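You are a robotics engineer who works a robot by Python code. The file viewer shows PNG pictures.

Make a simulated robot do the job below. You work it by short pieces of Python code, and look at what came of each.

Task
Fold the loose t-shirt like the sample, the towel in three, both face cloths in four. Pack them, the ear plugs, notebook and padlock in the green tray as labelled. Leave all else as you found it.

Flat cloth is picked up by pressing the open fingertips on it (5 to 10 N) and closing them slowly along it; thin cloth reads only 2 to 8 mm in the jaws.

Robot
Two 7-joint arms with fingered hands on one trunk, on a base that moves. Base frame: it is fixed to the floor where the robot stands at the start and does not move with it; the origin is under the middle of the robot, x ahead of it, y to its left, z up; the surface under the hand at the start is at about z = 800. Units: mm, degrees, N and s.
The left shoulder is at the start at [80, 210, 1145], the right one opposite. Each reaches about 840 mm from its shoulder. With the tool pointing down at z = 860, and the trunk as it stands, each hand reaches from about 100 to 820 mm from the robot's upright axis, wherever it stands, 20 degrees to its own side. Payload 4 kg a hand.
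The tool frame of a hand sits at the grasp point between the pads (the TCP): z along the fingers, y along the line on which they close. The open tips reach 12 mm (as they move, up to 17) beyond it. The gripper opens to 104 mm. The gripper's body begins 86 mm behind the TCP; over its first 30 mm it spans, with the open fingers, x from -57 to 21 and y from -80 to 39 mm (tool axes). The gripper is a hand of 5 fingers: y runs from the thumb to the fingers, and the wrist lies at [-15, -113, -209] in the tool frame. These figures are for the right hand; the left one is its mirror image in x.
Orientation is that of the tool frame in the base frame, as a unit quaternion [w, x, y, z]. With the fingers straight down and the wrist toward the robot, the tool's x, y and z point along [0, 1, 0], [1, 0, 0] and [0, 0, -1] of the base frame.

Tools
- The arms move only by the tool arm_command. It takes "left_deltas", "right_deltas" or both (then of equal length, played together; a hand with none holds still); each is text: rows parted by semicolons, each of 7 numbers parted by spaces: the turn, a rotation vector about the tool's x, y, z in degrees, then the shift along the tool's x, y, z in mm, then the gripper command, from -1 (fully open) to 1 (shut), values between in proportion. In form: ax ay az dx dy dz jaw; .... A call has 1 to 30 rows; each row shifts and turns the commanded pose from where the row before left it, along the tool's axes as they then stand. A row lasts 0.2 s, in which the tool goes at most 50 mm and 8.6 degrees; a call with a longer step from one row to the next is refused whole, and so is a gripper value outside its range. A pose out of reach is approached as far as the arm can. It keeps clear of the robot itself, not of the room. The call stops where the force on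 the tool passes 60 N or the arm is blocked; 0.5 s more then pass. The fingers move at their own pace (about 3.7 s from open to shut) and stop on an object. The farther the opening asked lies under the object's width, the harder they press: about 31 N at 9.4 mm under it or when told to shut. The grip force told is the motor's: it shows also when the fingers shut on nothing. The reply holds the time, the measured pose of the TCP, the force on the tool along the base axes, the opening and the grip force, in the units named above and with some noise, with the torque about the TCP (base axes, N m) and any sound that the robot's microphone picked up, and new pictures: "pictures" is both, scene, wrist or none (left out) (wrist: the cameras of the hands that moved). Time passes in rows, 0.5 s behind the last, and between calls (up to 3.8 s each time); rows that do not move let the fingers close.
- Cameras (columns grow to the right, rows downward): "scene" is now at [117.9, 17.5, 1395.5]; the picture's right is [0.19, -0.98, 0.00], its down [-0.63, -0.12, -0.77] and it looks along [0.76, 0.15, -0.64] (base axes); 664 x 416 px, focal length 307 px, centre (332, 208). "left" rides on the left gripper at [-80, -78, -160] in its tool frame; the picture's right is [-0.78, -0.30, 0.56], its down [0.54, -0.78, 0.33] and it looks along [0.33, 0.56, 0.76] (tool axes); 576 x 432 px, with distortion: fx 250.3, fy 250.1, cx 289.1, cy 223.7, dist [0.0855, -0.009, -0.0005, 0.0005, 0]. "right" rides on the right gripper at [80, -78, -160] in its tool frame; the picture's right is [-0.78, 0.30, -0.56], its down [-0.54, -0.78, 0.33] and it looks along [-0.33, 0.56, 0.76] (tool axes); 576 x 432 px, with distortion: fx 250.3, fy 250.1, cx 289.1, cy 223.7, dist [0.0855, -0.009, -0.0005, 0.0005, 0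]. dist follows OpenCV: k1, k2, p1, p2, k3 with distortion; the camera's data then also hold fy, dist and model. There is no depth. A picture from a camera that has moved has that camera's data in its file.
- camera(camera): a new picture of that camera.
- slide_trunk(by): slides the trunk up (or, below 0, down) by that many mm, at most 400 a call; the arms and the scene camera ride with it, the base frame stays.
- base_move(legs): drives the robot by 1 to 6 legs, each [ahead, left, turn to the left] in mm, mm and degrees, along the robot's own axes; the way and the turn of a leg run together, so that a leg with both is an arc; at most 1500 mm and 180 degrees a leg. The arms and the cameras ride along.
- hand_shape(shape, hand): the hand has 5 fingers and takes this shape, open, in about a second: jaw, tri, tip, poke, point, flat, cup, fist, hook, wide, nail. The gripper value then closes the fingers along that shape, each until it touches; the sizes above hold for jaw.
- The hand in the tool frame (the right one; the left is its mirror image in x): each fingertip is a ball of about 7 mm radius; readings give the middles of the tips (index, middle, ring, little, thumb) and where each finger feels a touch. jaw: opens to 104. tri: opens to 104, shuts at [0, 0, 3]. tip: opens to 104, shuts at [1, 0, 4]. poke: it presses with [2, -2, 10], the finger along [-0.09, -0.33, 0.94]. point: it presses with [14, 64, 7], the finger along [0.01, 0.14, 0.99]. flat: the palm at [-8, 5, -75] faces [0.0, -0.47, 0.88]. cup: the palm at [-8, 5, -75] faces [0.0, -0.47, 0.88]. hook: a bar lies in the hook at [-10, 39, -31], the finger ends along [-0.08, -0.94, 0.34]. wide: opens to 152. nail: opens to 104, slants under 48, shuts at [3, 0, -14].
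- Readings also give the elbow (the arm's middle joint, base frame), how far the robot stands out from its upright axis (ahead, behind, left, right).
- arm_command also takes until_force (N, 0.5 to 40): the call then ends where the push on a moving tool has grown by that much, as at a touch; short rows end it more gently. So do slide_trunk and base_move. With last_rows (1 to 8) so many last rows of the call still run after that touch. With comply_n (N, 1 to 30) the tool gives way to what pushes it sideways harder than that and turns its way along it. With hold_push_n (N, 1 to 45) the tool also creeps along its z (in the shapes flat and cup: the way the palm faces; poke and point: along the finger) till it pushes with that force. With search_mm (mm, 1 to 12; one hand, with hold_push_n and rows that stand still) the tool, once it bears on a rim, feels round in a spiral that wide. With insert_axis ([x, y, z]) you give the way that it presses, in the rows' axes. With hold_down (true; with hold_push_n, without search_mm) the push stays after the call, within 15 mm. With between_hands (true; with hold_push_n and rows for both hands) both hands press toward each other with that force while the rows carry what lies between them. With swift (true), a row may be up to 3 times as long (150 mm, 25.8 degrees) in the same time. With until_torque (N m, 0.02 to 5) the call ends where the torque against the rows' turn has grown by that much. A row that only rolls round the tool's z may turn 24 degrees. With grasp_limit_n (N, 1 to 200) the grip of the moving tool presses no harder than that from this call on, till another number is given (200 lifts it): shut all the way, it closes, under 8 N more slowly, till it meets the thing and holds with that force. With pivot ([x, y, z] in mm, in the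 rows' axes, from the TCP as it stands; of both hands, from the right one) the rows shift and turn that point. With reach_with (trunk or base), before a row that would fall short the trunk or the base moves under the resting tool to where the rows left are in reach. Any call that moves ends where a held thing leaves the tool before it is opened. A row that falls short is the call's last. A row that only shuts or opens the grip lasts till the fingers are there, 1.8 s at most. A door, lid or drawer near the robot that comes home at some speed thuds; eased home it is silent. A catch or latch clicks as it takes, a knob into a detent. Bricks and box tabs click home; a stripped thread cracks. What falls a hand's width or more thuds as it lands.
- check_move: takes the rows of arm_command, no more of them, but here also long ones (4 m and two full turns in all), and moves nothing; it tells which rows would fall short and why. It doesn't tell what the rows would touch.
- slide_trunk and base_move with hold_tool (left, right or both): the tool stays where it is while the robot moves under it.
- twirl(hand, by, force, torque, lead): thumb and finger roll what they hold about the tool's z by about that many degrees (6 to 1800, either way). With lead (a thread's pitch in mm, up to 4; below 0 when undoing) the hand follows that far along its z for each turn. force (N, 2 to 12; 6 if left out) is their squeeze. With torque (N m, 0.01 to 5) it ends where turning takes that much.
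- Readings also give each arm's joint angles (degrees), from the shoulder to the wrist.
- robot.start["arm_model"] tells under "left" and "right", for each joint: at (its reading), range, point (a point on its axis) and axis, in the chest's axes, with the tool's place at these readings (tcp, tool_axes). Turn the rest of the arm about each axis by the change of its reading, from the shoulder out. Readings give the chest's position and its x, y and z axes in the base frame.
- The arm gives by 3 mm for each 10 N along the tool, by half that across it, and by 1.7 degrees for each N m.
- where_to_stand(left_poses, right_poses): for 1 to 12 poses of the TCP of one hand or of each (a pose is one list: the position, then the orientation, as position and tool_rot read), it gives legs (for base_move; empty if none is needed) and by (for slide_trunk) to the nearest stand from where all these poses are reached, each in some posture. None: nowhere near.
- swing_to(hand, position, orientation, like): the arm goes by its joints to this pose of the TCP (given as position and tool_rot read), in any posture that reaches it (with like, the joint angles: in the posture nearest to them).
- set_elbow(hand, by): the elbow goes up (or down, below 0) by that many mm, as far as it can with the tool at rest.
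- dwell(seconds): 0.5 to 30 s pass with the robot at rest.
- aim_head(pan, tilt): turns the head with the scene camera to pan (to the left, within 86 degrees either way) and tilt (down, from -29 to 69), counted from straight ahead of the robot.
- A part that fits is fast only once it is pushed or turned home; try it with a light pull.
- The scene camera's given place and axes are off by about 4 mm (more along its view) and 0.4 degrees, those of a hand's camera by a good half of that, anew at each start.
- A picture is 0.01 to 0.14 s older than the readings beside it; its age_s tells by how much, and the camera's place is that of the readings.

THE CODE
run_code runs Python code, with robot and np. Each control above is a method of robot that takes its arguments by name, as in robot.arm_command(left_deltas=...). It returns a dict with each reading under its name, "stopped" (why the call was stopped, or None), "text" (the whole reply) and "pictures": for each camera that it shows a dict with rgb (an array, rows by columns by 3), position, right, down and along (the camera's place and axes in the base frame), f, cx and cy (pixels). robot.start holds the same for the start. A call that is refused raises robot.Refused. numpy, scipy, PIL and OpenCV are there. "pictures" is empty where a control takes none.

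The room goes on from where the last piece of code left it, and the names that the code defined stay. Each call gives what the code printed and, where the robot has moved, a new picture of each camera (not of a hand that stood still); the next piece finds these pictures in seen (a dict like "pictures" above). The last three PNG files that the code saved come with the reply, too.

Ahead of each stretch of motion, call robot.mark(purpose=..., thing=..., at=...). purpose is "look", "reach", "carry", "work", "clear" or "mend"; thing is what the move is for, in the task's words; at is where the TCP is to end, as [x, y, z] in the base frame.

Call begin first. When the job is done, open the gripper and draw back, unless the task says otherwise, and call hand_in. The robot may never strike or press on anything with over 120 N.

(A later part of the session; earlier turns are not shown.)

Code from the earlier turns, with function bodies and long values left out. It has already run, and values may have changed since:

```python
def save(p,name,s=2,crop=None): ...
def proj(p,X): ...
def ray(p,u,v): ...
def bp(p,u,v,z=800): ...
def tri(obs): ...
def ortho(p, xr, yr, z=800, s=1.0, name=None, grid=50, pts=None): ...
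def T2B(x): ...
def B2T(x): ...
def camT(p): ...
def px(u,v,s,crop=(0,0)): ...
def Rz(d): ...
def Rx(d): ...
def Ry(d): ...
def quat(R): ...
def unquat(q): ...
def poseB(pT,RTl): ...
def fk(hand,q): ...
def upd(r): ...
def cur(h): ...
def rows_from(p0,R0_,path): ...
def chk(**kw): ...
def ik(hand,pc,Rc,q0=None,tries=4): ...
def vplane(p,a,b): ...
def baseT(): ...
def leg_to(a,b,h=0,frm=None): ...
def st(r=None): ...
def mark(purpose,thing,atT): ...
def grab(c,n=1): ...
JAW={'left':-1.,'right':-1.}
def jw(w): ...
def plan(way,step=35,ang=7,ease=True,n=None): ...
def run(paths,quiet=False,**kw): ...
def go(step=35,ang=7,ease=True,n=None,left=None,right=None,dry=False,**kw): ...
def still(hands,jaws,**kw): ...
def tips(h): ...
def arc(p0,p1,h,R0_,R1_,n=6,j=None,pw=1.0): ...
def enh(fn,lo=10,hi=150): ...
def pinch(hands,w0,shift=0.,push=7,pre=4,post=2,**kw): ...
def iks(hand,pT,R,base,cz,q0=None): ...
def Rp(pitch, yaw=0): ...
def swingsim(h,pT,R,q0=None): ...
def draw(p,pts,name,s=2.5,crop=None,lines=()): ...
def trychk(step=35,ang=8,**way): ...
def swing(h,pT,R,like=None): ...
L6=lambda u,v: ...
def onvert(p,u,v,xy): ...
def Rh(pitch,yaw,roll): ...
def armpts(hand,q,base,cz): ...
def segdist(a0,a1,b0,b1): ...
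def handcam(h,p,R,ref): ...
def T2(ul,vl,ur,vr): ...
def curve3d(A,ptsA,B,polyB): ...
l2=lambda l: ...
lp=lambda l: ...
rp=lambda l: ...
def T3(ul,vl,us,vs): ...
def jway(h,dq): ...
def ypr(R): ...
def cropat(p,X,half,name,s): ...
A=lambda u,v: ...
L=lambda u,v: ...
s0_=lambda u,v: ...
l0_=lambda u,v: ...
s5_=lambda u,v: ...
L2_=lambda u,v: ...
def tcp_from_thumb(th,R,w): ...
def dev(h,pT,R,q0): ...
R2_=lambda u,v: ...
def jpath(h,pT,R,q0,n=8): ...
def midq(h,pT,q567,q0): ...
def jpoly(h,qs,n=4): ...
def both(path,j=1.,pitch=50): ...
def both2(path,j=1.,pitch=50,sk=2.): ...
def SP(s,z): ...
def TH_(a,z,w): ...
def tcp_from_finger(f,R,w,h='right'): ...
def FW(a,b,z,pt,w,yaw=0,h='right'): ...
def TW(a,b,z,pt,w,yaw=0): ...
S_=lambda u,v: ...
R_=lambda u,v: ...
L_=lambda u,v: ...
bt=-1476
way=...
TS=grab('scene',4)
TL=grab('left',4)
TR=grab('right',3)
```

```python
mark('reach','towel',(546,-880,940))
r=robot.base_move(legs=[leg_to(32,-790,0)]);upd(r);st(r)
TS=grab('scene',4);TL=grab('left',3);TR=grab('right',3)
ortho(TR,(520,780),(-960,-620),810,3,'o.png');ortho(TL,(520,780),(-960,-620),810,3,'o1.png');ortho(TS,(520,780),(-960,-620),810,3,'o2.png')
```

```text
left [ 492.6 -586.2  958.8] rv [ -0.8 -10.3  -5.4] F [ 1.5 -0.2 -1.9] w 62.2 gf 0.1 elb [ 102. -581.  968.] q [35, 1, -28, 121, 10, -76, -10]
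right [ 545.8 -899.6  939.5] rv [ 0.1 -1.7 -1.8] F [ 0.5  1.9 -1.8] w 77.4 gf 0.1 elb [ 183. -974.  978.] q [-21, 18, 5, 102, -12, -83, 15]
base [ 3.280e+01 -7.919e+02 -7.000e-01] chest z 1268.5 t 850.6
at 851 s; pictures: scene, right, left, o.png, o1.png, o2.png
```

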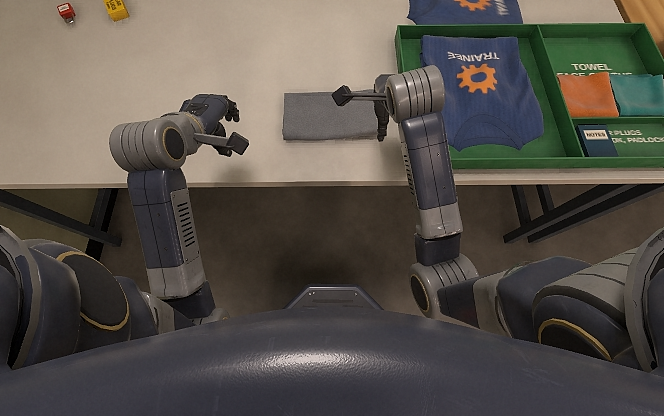

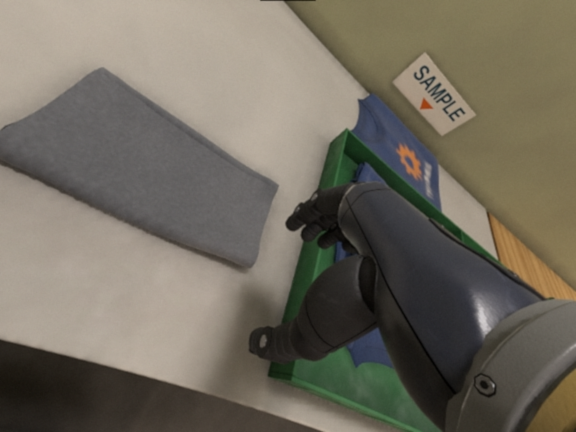

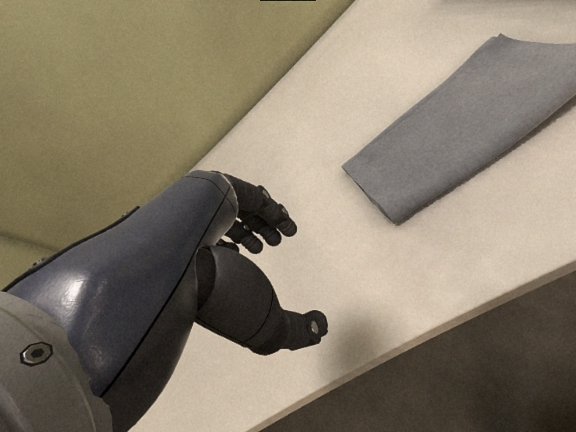

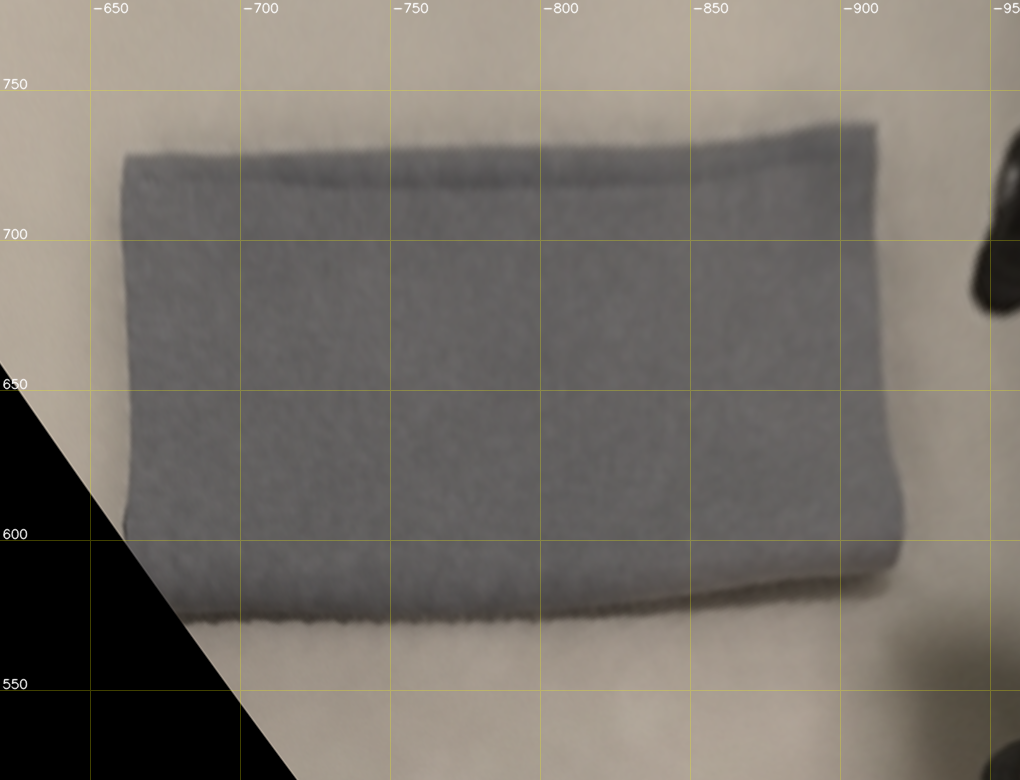

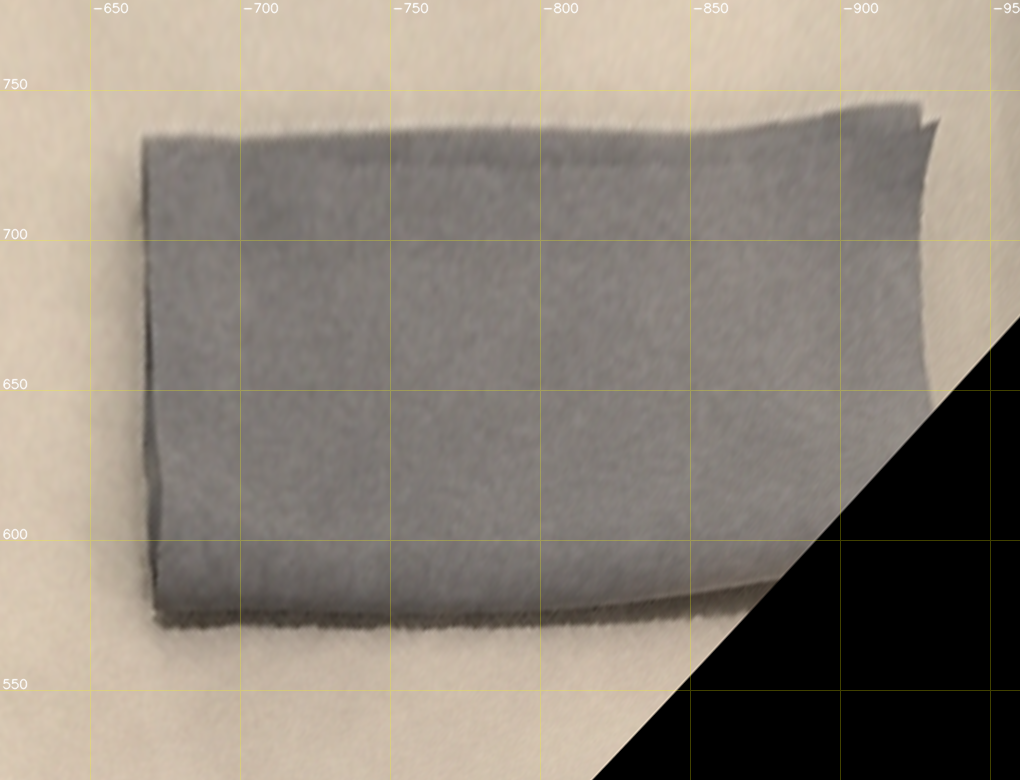

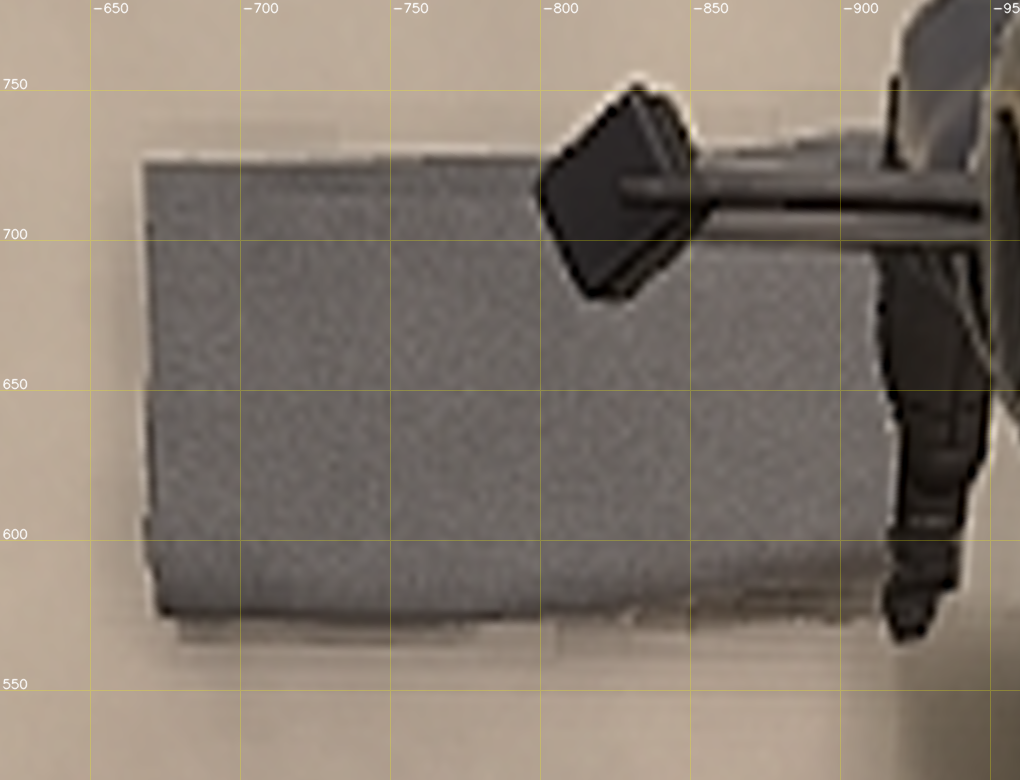

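```python
bc=-789.5;HS=86;YI=14;W=92
def two(fn,aL,aR,z,pt,w,hs=HS,yi=YI):
    if fn is FW: return FW(aL,bc+hs,z,pt,w,-yi,'left'),FW(aR,bc-hs,z,pt,w,yi,'right')
    return TW(aL,bc+hs,z,pt,w,-yi),TW(aR,bc-hs,z,pt,w,yi)
def LR(*pairs): return dict(left=[p[0] for p in pairs],right=[p[1] for p in pairs])
pre=two(FW,616,623,832,96,W)
mark('reach','towel',pre[1][0])
r=go(**LR(two(FW,600,615,890,92,88,hs=105),pre),step=25,ang=6,pictures='none')
r=go(**LR(two(FW,616,623,806,96,W)),step=3,ease=False,until_force=5,pictures='none')
print(tips('left'),tips('right'))
```

```text
left [ 563.6 -691.7  841.7] rv [  0.6   5.7 -14.1] F [2.  0.2 1.1] w 94.6 gf 0.1 elb [ 207. -545.  984.] q [16, 22, -36, 84, 9, -70, 7]
right [ 570.9 -884.8  841. ] rv [-0.7  6.  14.2] F [ 1.5  2.3 -2.4] w 89.5 gf 0.1 elb [ 199. -976.  982.] q [-16, 22, 5, 80, 0, -71, -3]
base [ 3.290e+01 -7.918e+02 -7.000e-01] chest z 1268.6 t 852.9
STOPPED stopped in row 7 (right hand): the force on the tool changed by as much as was asked; the commanded pose now lies on the row's line, as far along as the tool got
left [ 565.1 -692.8  826.5] rv [  0.5   5.8 -14.1] F [ 1.2 -0.1  1. ] w 91.0 gf 0.1 elb [ 205. -547.  983.] q [16, 21, -36, 81, 9, -67, 7]
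right [ 571.1 -884.8  827. ] rv [-0.7  5.5 13.7] F [-0.6  3.   0.8] w 92.1 gf 0.1 elb [ 195. -977.  981.] q [-16, 20, 5, 79, 0, -67, -3]
base [ 3.290e+01 -7.918e+02 -7.000e-01] chest z 1268.5 t 854.9
[[ 613.5 -711.7  817.9]
 [ 618.2 -695.1  819. ]
 [ 623.7 -678.1  820.3]
 [ 628.8 -663.6  838. ]
 [ 512.4 -679.8  828.7]] [[ 621.6 -866.   817.9]
 [ 624.5 -883.   817.9]
 [ 629.2 -899.9  821.6]
 [ 633.7 -913.5  839.1]
 [ 517.8 -897.8  829.3]]
at 855 s; pictures: scene, right, left
```

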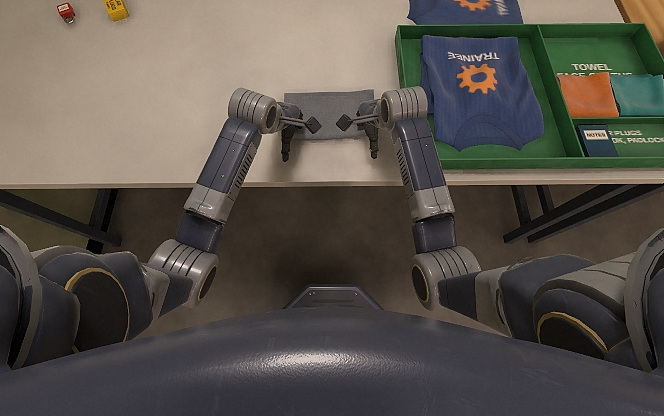

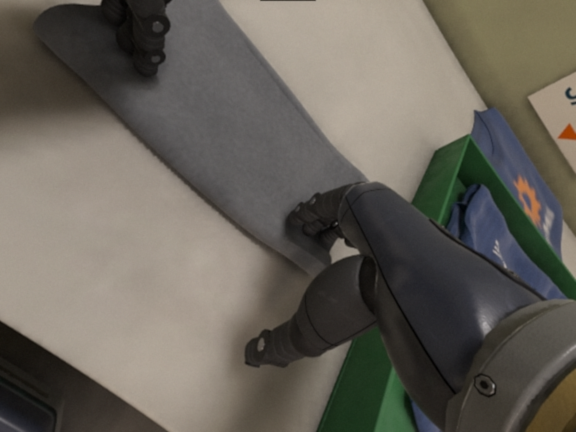

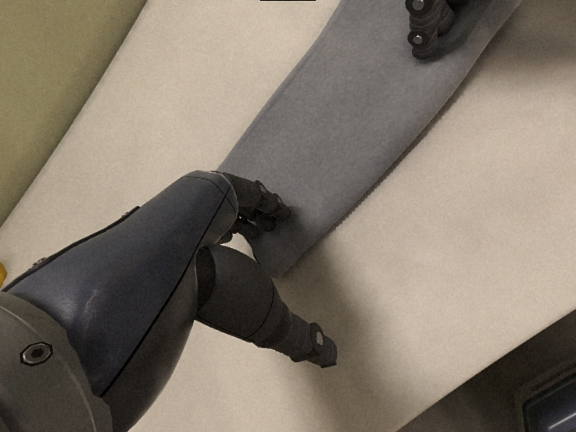

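```python
fz=818
e=two(FW,466,466,fz,95,W);s=two(FW,615,621.5,fz,96,W)
e=tuple((p,R,None) for p,R,j in e);s=tuple((p,R,None) for p,R,j in s)
mark('work','towel',e[1][0])
pa=plan(LR(e),11,4)
for h in pa:
    p,R=cur(h);pa[h]=[(p,R,JAW[h])]*3+pa[h]
r=run(pa,hold_push_n=4,pictures='none')
print(tips('left'),tips('right'))
TS=grab('scene',3);TR=grab('right',3);TL=grab('left',3)
ortho(TS,(400,660),(-960,-620),810,3,'o.png');ortho(TR,(400,660),(-960,-620),810,3,'o1.png')
```

```text
left [ 413.2 -694.6  824.6] rv [  0.9   4.8 -14. ] F [1.9 1.  1.5] w 92.5 gf 0.0 elb [  36. -599.  980.] q [20, -13, -33, 109, -6, -66, -2]
right [ 415.7 -887.1  825. ] rv [-0.7  4.6 14.1] F [0.8 3.3 2.3] w 91.4 gf 0.1 elb [   50. -1026.   975.] q [-21, -9, 0, 108, -4, -67, 6]
base [ 3.290e+01 -7.918e+02 -7.000e-01] chest z 1268.6 t 859.2
[[ 462.7 -712.4  816.3]
 [ 466.4 -696.8  818.1]
 [ 471.9 -679.8  819.5]
 [ 476.6 -665.3  837.4]
 [ 360.4 -681.6  825.9]] [[ 465.2 -868.5  816.1]
 [ 469.3 -884.9  816.7]
 [ 474.9 -901.3  821.1]
 [ 478.3 -915.3  838.1]
 [ 362.5 -900.5  826.5]]
at 859 s; pictures: scene, right, left, o.png, o1.png
```

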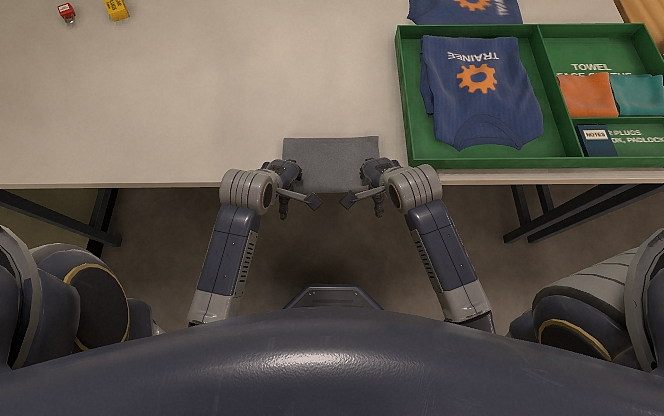

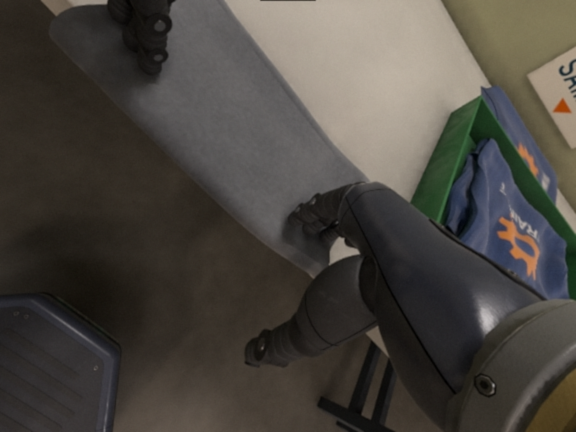

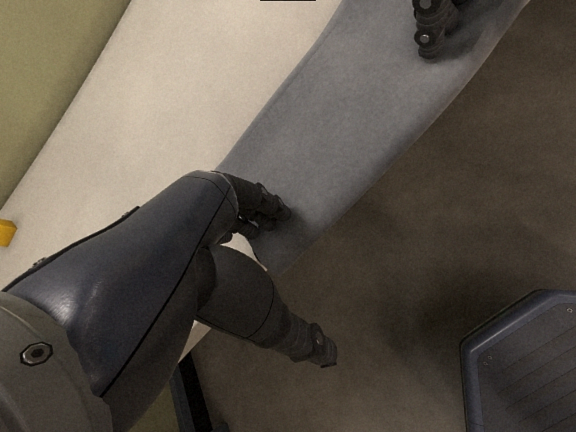

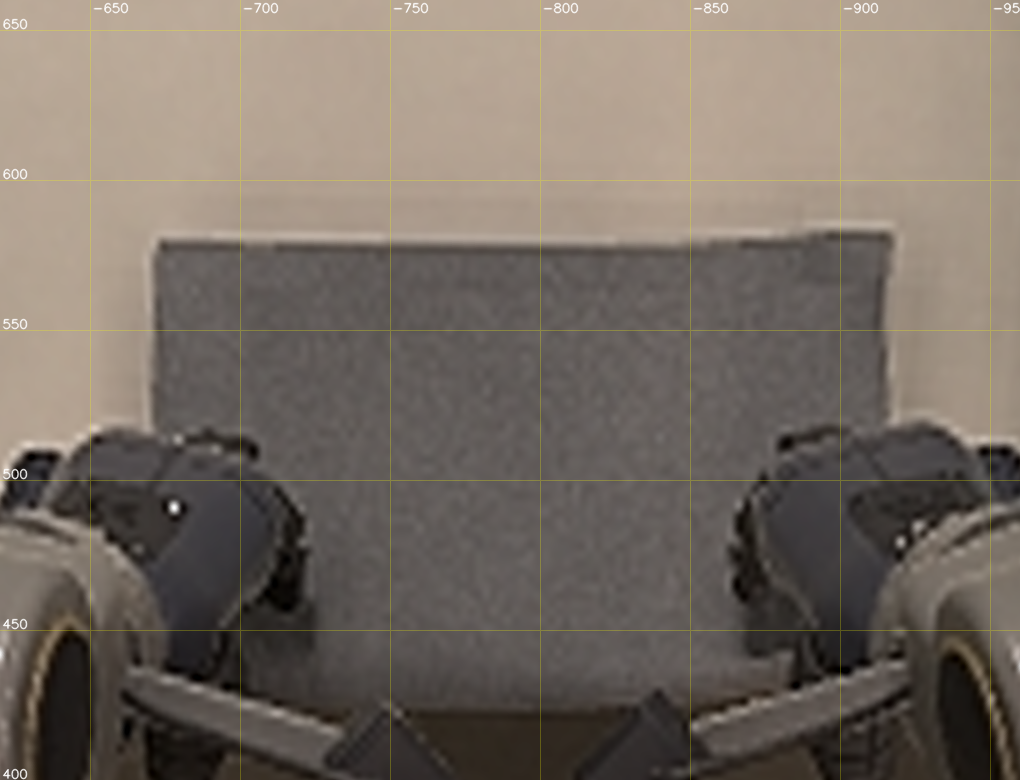

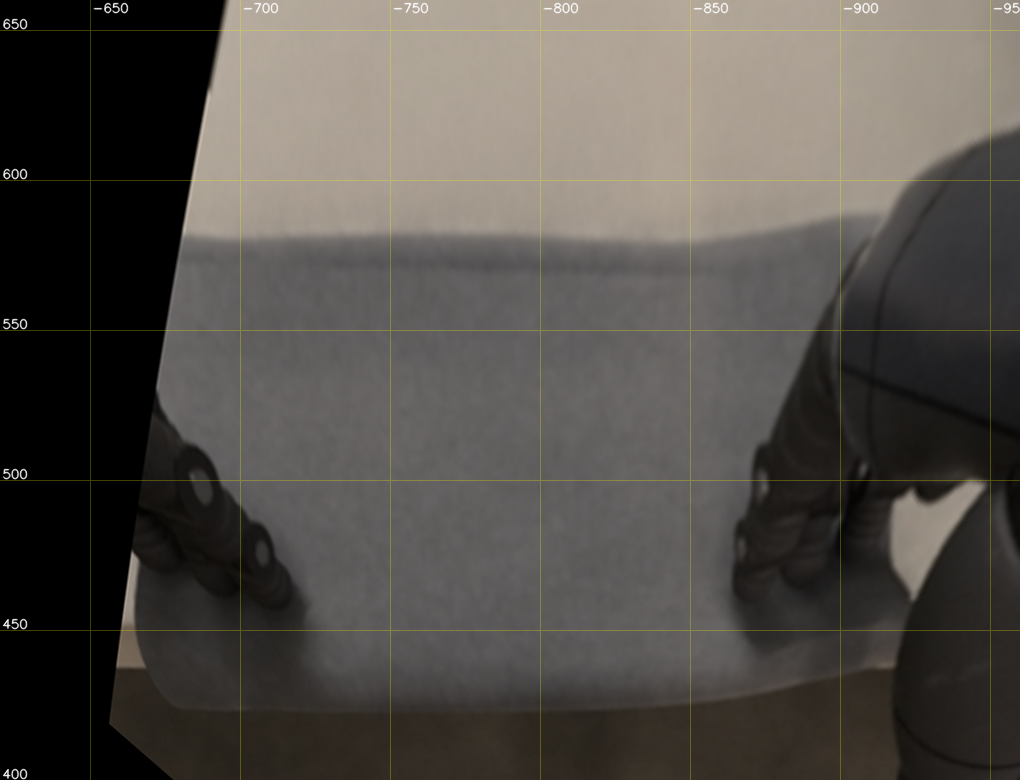

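```python
bc=-790.5
way=LR(two(FW,461,459,816.5,94,92),two(FW,463,462,832,72,86),two(FW,474,474,836,46,72),two(TW,443,443,766,33,64,hs=85),two(TW,448,448,780,32,62,hs=85))
trychk(step=12,ang=6,**way)
mark('reach','towel',way['right'][-1][0])
r=go(**way,step=12,ang=6,pictures='none')
print(tips('left')[4],tips('right')[4])
TR=grab('right',3);TL=grab('left',3);draw(TR,[],'a.png',3,(60,130,420,400));draw(TL,[],'b.png',3,(160,130,520,400))
```

```text
14 ['every row is in reach']
left [ 465.5 -709.   812.8] rv [ -6.9 -57.3 -12.6] F [ 4.3 -0.2 -2.1] w 63.8 gf 0.2 elb [   5. -540.  993.] q [-20, -20, -2, 73, 13, 42, -11]
right [ 464.6 -871.   811.9] rv [  7.  -57.   12.7] F [ 1.9  2.2 -4.1] w 62.6 gf 0.0 elb [ -12. -973.  996.] q [16, -21, -20, 72, -18, 42, 8]
base [ 3.290e+01 -7.918e+02 -7.000e-01] chest z 1268.5 t 862.5
[ 449.4 -704.7  779.2] [ 446.8 -875.8  777. ]
at 863 s; pictures: scene, right, left, a.png, b.png
```

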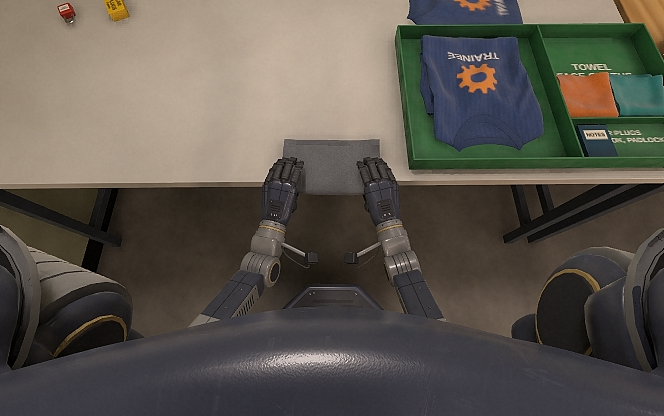

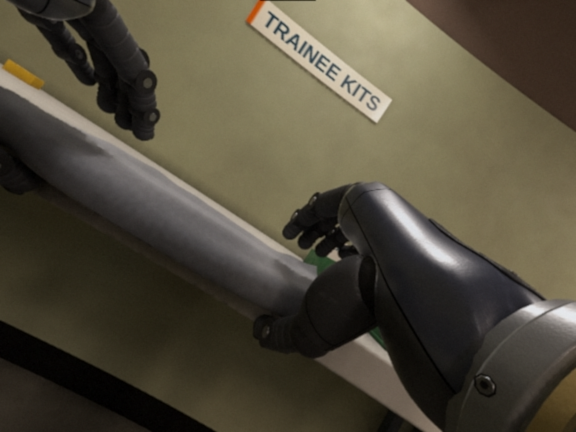

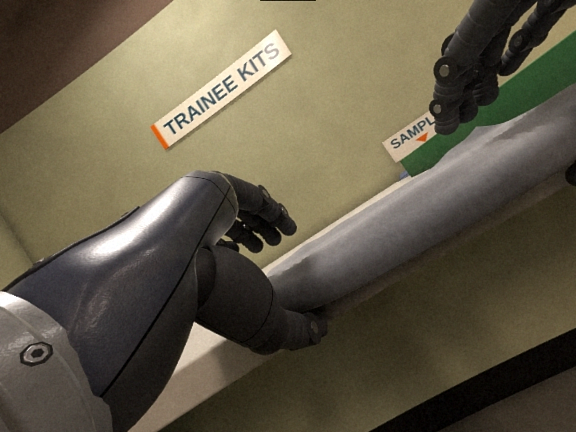

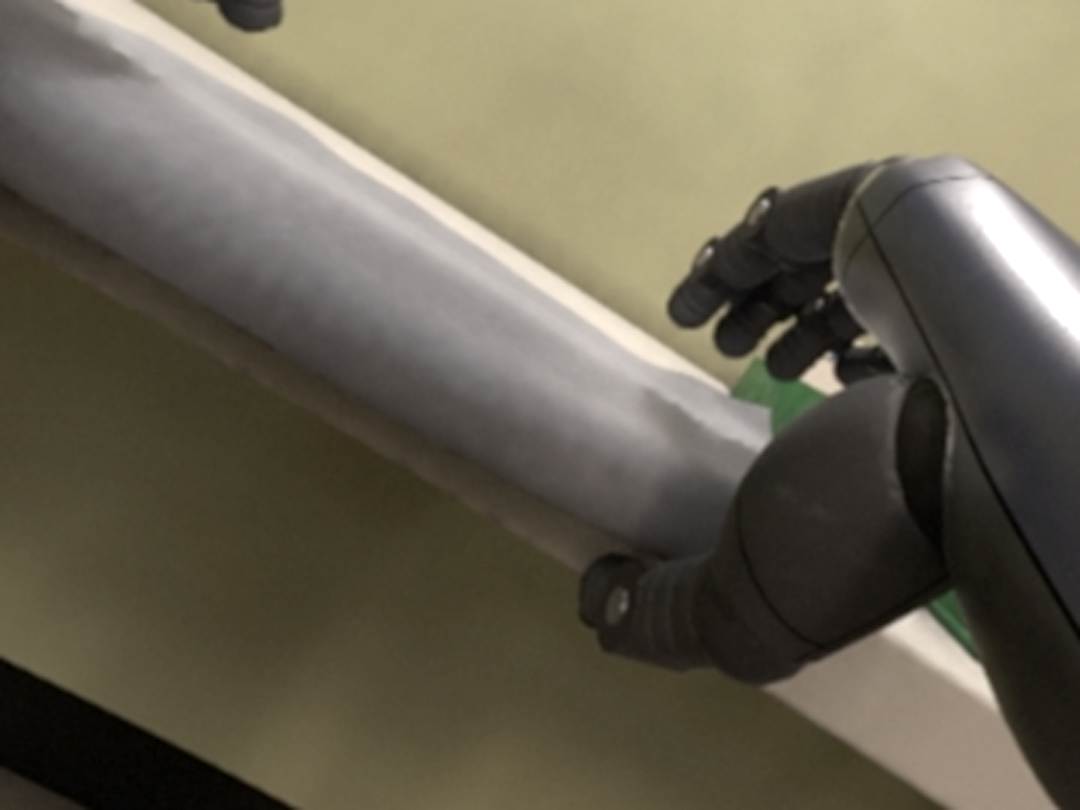

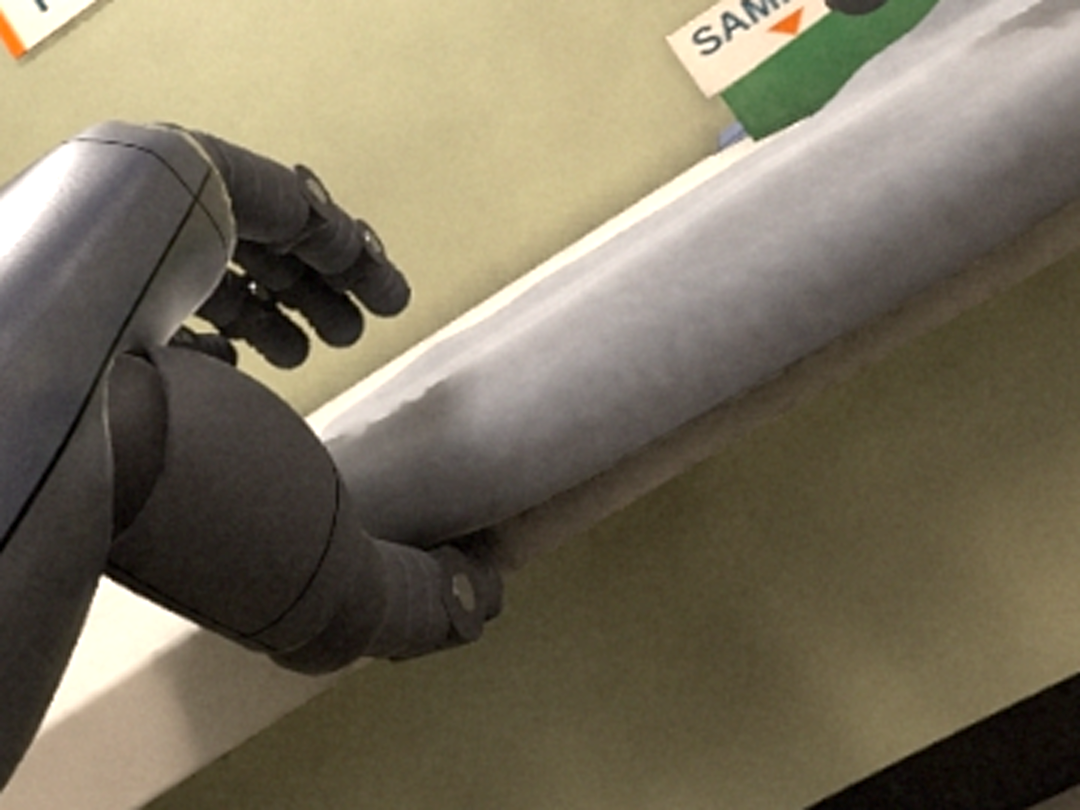

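```python
r=go(**LR(two(TW,449,450,798,32,54,hs=85),two(TW,451,452,811,32,46,hs=85)),step=8,ang=6,pictures='none',quiet=True)
TR0=grab('right',2);draw(TR0,[],'b.png',3,(60,130,420,400))
c=two(TW,451,452,812,32,5,hs=85);c=tuple((p,R,1.) for p,R,j in c)
r=go(**LR(c),n=9,ease=False,pictures='none',quiet=True,grasp_limit_n=20)
r=still(['left','right'],[1,1,1],pictures='none')
TS=grab('scene',3);TR=grab('right',3);TL=grab('left',3);draw(TR,[],'a.png',3,(60,130,420,400));ortho(TS,(400,660),(-960,-620),810,3,'o.png')
```

```text
left [ 454.1 -706.8  822.7] rv [ -6.9 -57.7 -12.6] F [ 6.  -0.5  0.2] w 0.0 gf 20.5 elb [  -7. -536.  999.] q [-19, -22, -3, 76, 13, 42, -12]
right [ 455.3 -874.1  822.8] rv [  7.3 -57.8  12.8] F [ 3.5  0.8 -3. ] w 0.0 gf 20.0 elb [ -23. -974. 1001.] q [14, -24, -17, 75, -20, 43, 9]
base [ 3.290e+01 -7.918e+02 -7.000e-01] chest z 1268.6 t 867.7
at 868 s; pictures: scene, right, left, b.png, a.png, o.png
```

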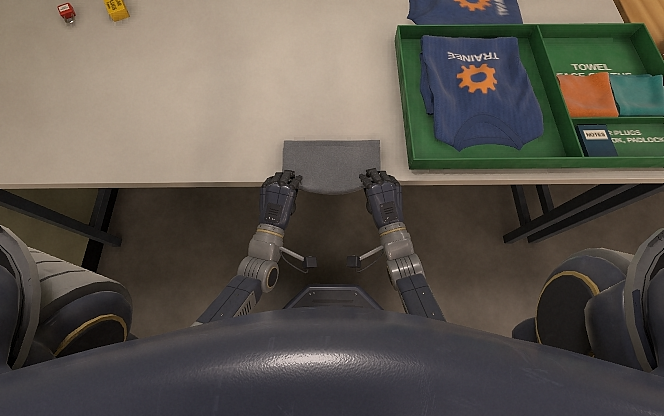

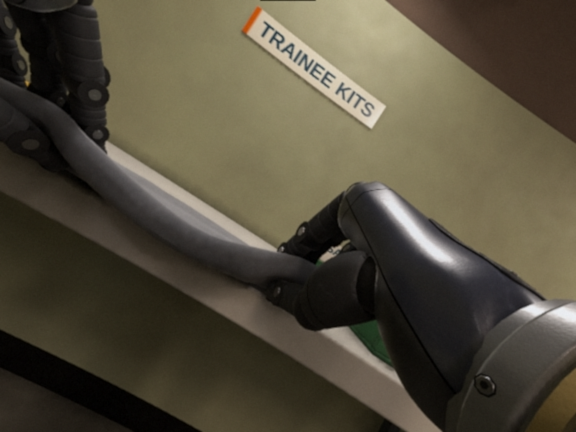

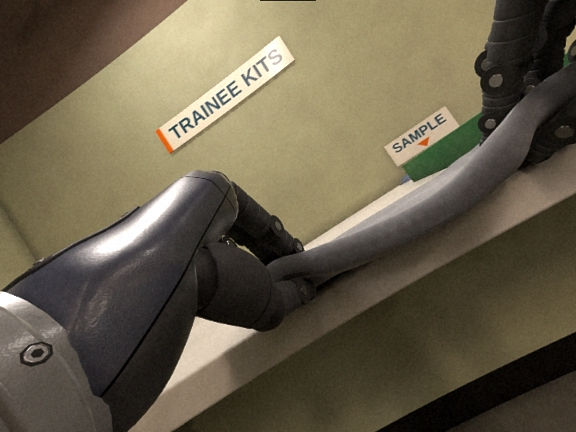

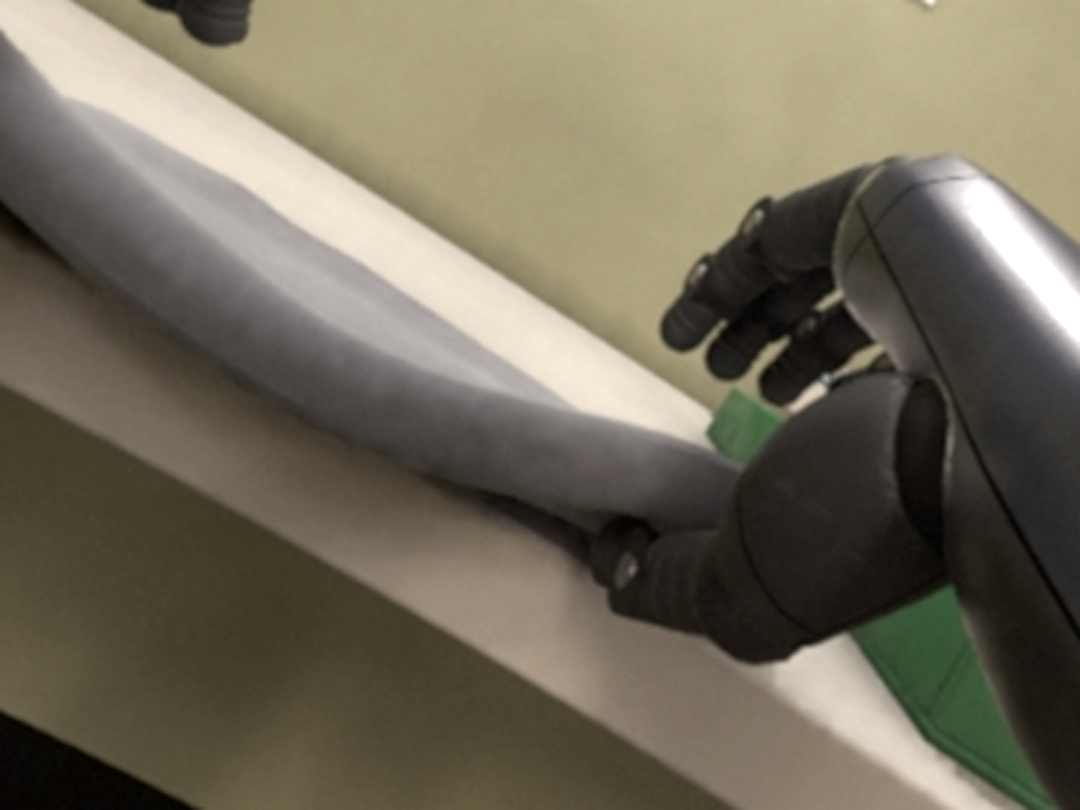

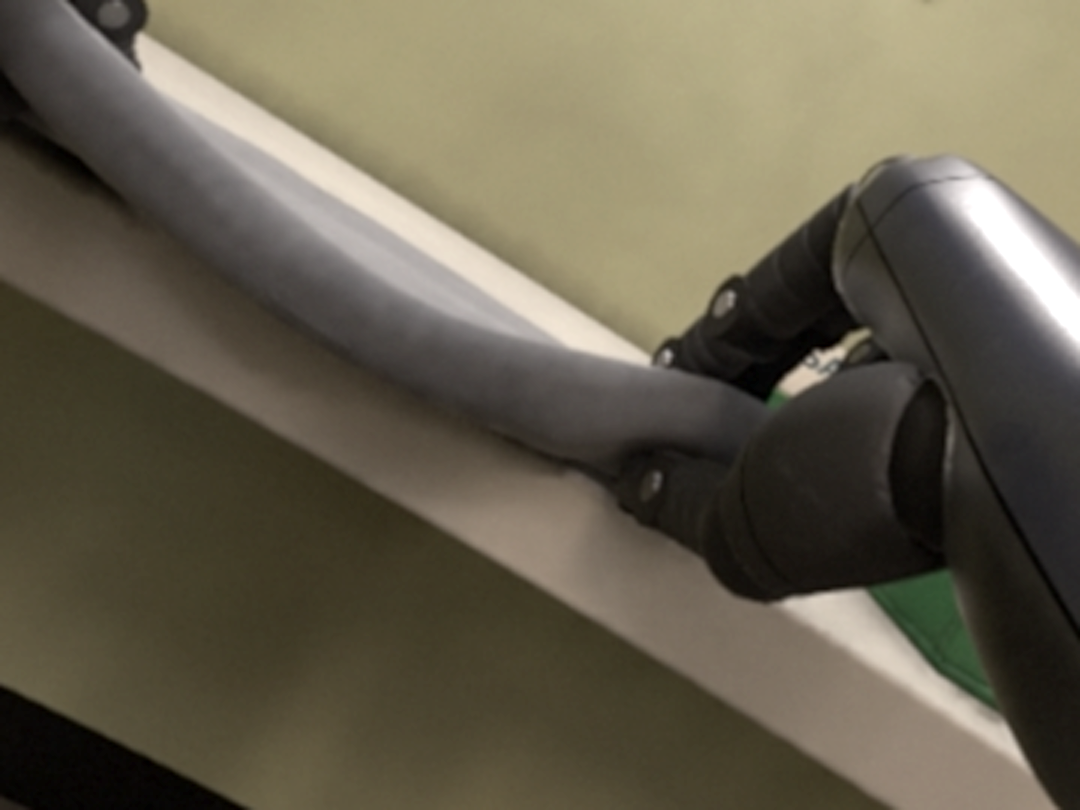

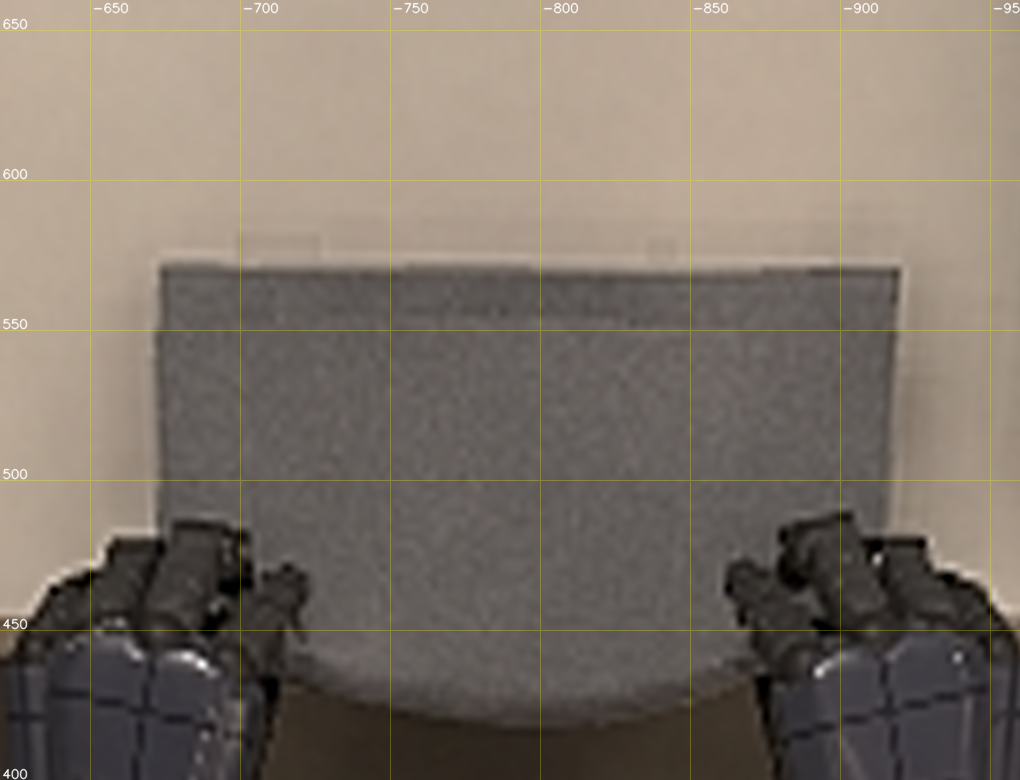

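```python
def tw2(a,z,pt,hs=84.5,yi=YI,j=1.,b=None):
    b=bc if b is None else b
    return ((a,b+hs,z),Rp(pt,-yi),j),((a,b-hs,z),Rp(pt,yi),j)
way=LR(tw2(468,862,38,84),tw2(500,905,46),tw2(540,945,53))
trychk(step=16,ang=5,**way)
mark('carry','towel',way['right'][-1][0])
r=go(**way,step=16,ang=5,pictures='none')
TS=grab('scene',3);TR=grab('right',3);TL=grab('left',3);draw(TS,[],'c.png',6,(250,90,420,220))
```

```text
11 ['every row is in reach']
left [ 540.3 -705.4  945.2] rv [ -5.  -37.1 -13.5] F [ 2.5 -0.9 -2.6] w 0.0 gf 19.9 elb [  43. -588.  977.] q [10, -11, -21, 109, 6, -25, -10]
right [ 540.9 -875.3  945.2] rv [  4.5 -36.9  13.6] F [ 1.5  2.4 -2.7] w 0.0 gf 19.8 elb [   55. -1032.   975.] q [-33, -9, 15, 108, -6, -26, 8]
base [ 3.290e+01 -7.918e+02 -7.000e-01] chest z 1268.6 t 870.3
at 871 s; pictures: scene, right, left, c.png
```

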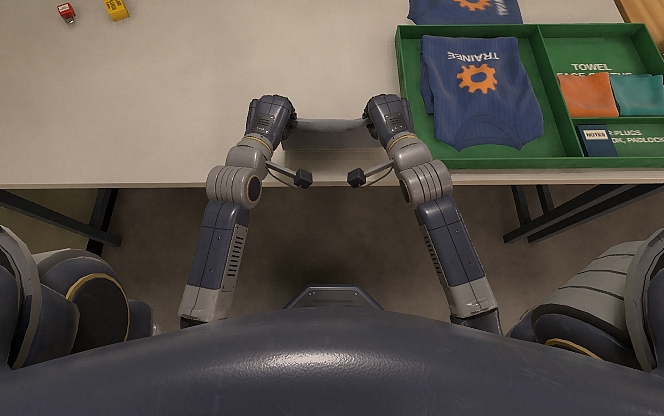

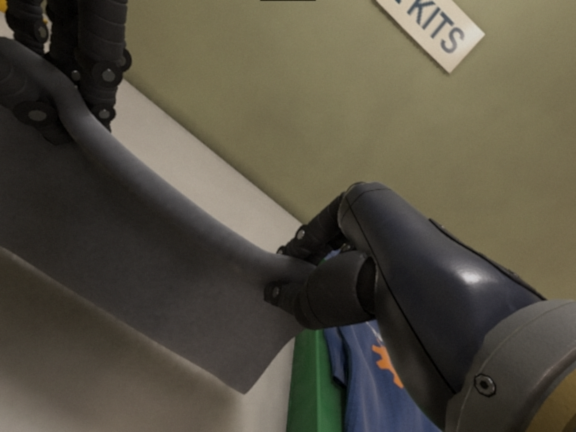

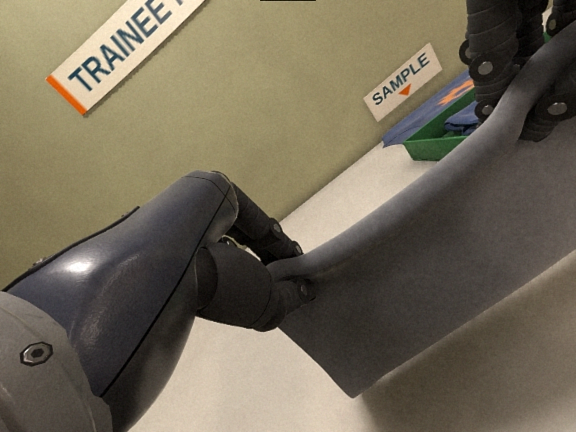

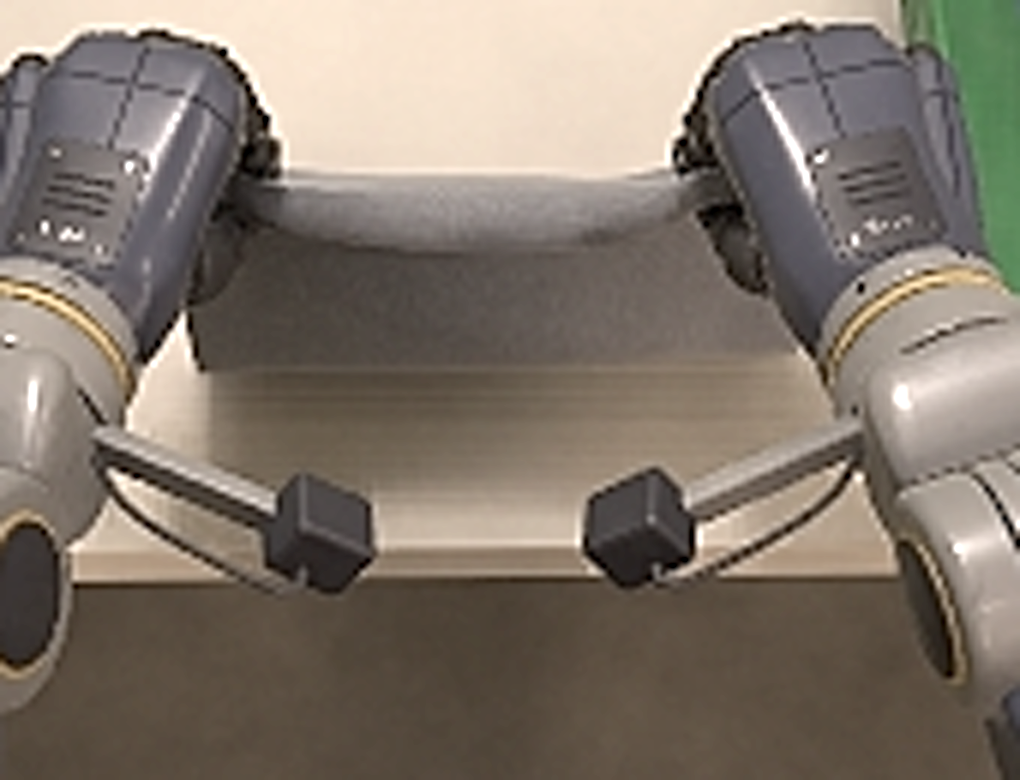

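```python
print(tri([(TS,*px(200,370,6,(250,90))),(TL,352,398)]))
print(curve3d(TR,[(244,393),(200,367),(100,308),(20,258)],TL,[(352,398),(420,355),(500,302),(575,252)]))
mark('carry','towel',(650,-1552,1005))
r=go(**LR(tw2(560,1005,54)),step=20,ang=5,pictures='none',quiet=True)
r=robot.base_move(legs=[leg_to(150,-1552,0)]);upd(r);st(r)
TS=grab('scene',3);TR=grab('right',3);TL=grab('left',3)
```

```text
(array([ 520.8, -678.2,  838.9]), array([0.4, 0.4]))
(array([ 269.9, -786.1, 1138.9]), array([2.6, 2.6]))
(array([ 231.3, -802.9, 1186. ]), array([2.4, 2.4]))
(array([ 450.1, -809. ,  926.2]), array([0.2, 0.2]))
(array([ 428.2, -792.1,  952.4]), array([0.2, 0.2]))
[(array([ 269.9, -786.1, 1138.9]), array([2.6, 2.6])), (array([ 231.3, -802.9, 1186. ]), array([2.4, 2.4])), (array([ 450.1, -809. ,  926.2]), array([0.2, 0.2])), (array([ 428.2, -792.1,  952.4]), array([0.2, 0.2]))]
left [  679.1 -1461.3  1004.9] rv [ -3.7 -35.6 -12.4] F [ 3.2 -1.1 -2. ] w 0.0 gf 20.1 elb [  212. -1345.   969.] q [11, 0, -24, 114, 1, -41, -1]
right [  682.8 -1629.9  1004.5] rv [  5.  -35.6  14.9] F [ 3.7  2.2 -1.8] w 0.0 gf 19.7 elb [  222. -1772.   969.] q [-32, 1, 18, 113, 0, -41, 0]
base [ 1.5770e+02 -1.5623e+03  7.0000e-01] chest z 1268.6 t 877.7
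at 878 s; pictures: scene, right, left
```

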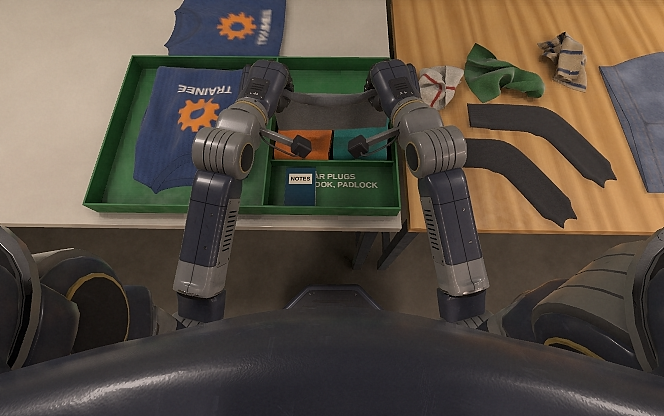

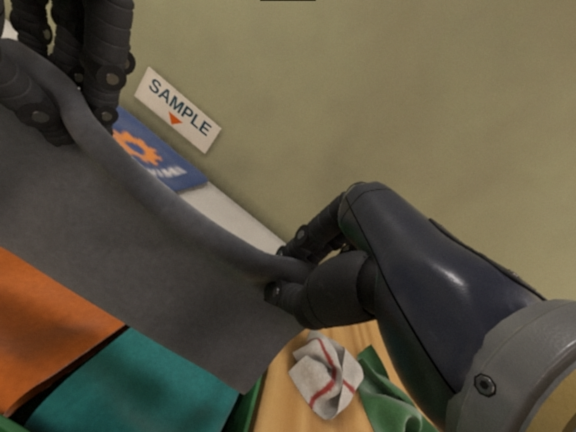

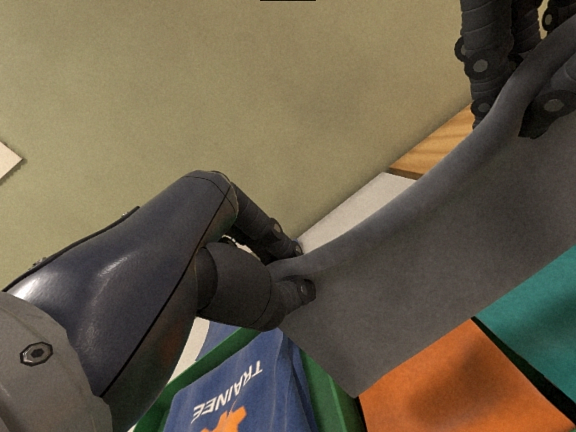

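```python
bc=-1552
way=LR(tw2(800,995,54),tw2(895,965,54),tw2(912,940,54),tw2(935,932,54))
trychk(step=16,ang=5,**LR(tw2(800,995,54),tw2(895,965,54),tw2(912,940,54),tw2(945,932,54),tw2(915,910,54),tw2(862,858,56),tw2(816,828,57)))
mark('carry','towel',(816,bc,828))
r=go(**way,step=16,ang=5,pictures='none')
TS=grab('scene',3);TR=grab('right',3);TL=grab('left',3);draw(TS,[],'c.png',6,(250,20,420,150));draw(TR,[],'a.png',3,(0,150,380,432));draw(TL,[],'b.png',3,(200,150,576,432))
```

```text
30 ['every row is in reach']
left [  935.7 -1467.9   932.4] rv [ -4.  -36.  -13.5] F [ 2.  -1.8 -1.5] w 0.0 gf 20.2 elb [  437. -1326.  1049.] q [3, 46, -27, 41, 20, -11, -1]
right [  935.5 -1638.    932.2] rv [  4.5 -35.9  13.4] F [ 1.6  3.7 -3.3] w 0.0 gf 19.6 elb [  428. -1731.  1038.] q [-10, 44, 8, 42, 28, -15, -35]
base [ 1.5760e+02 -1.5623e+03  7.0000e-01] chest z 1268.6 t 883.1
at 883 s; pictures: scene, right, left, c.png, a.png, b.png
```

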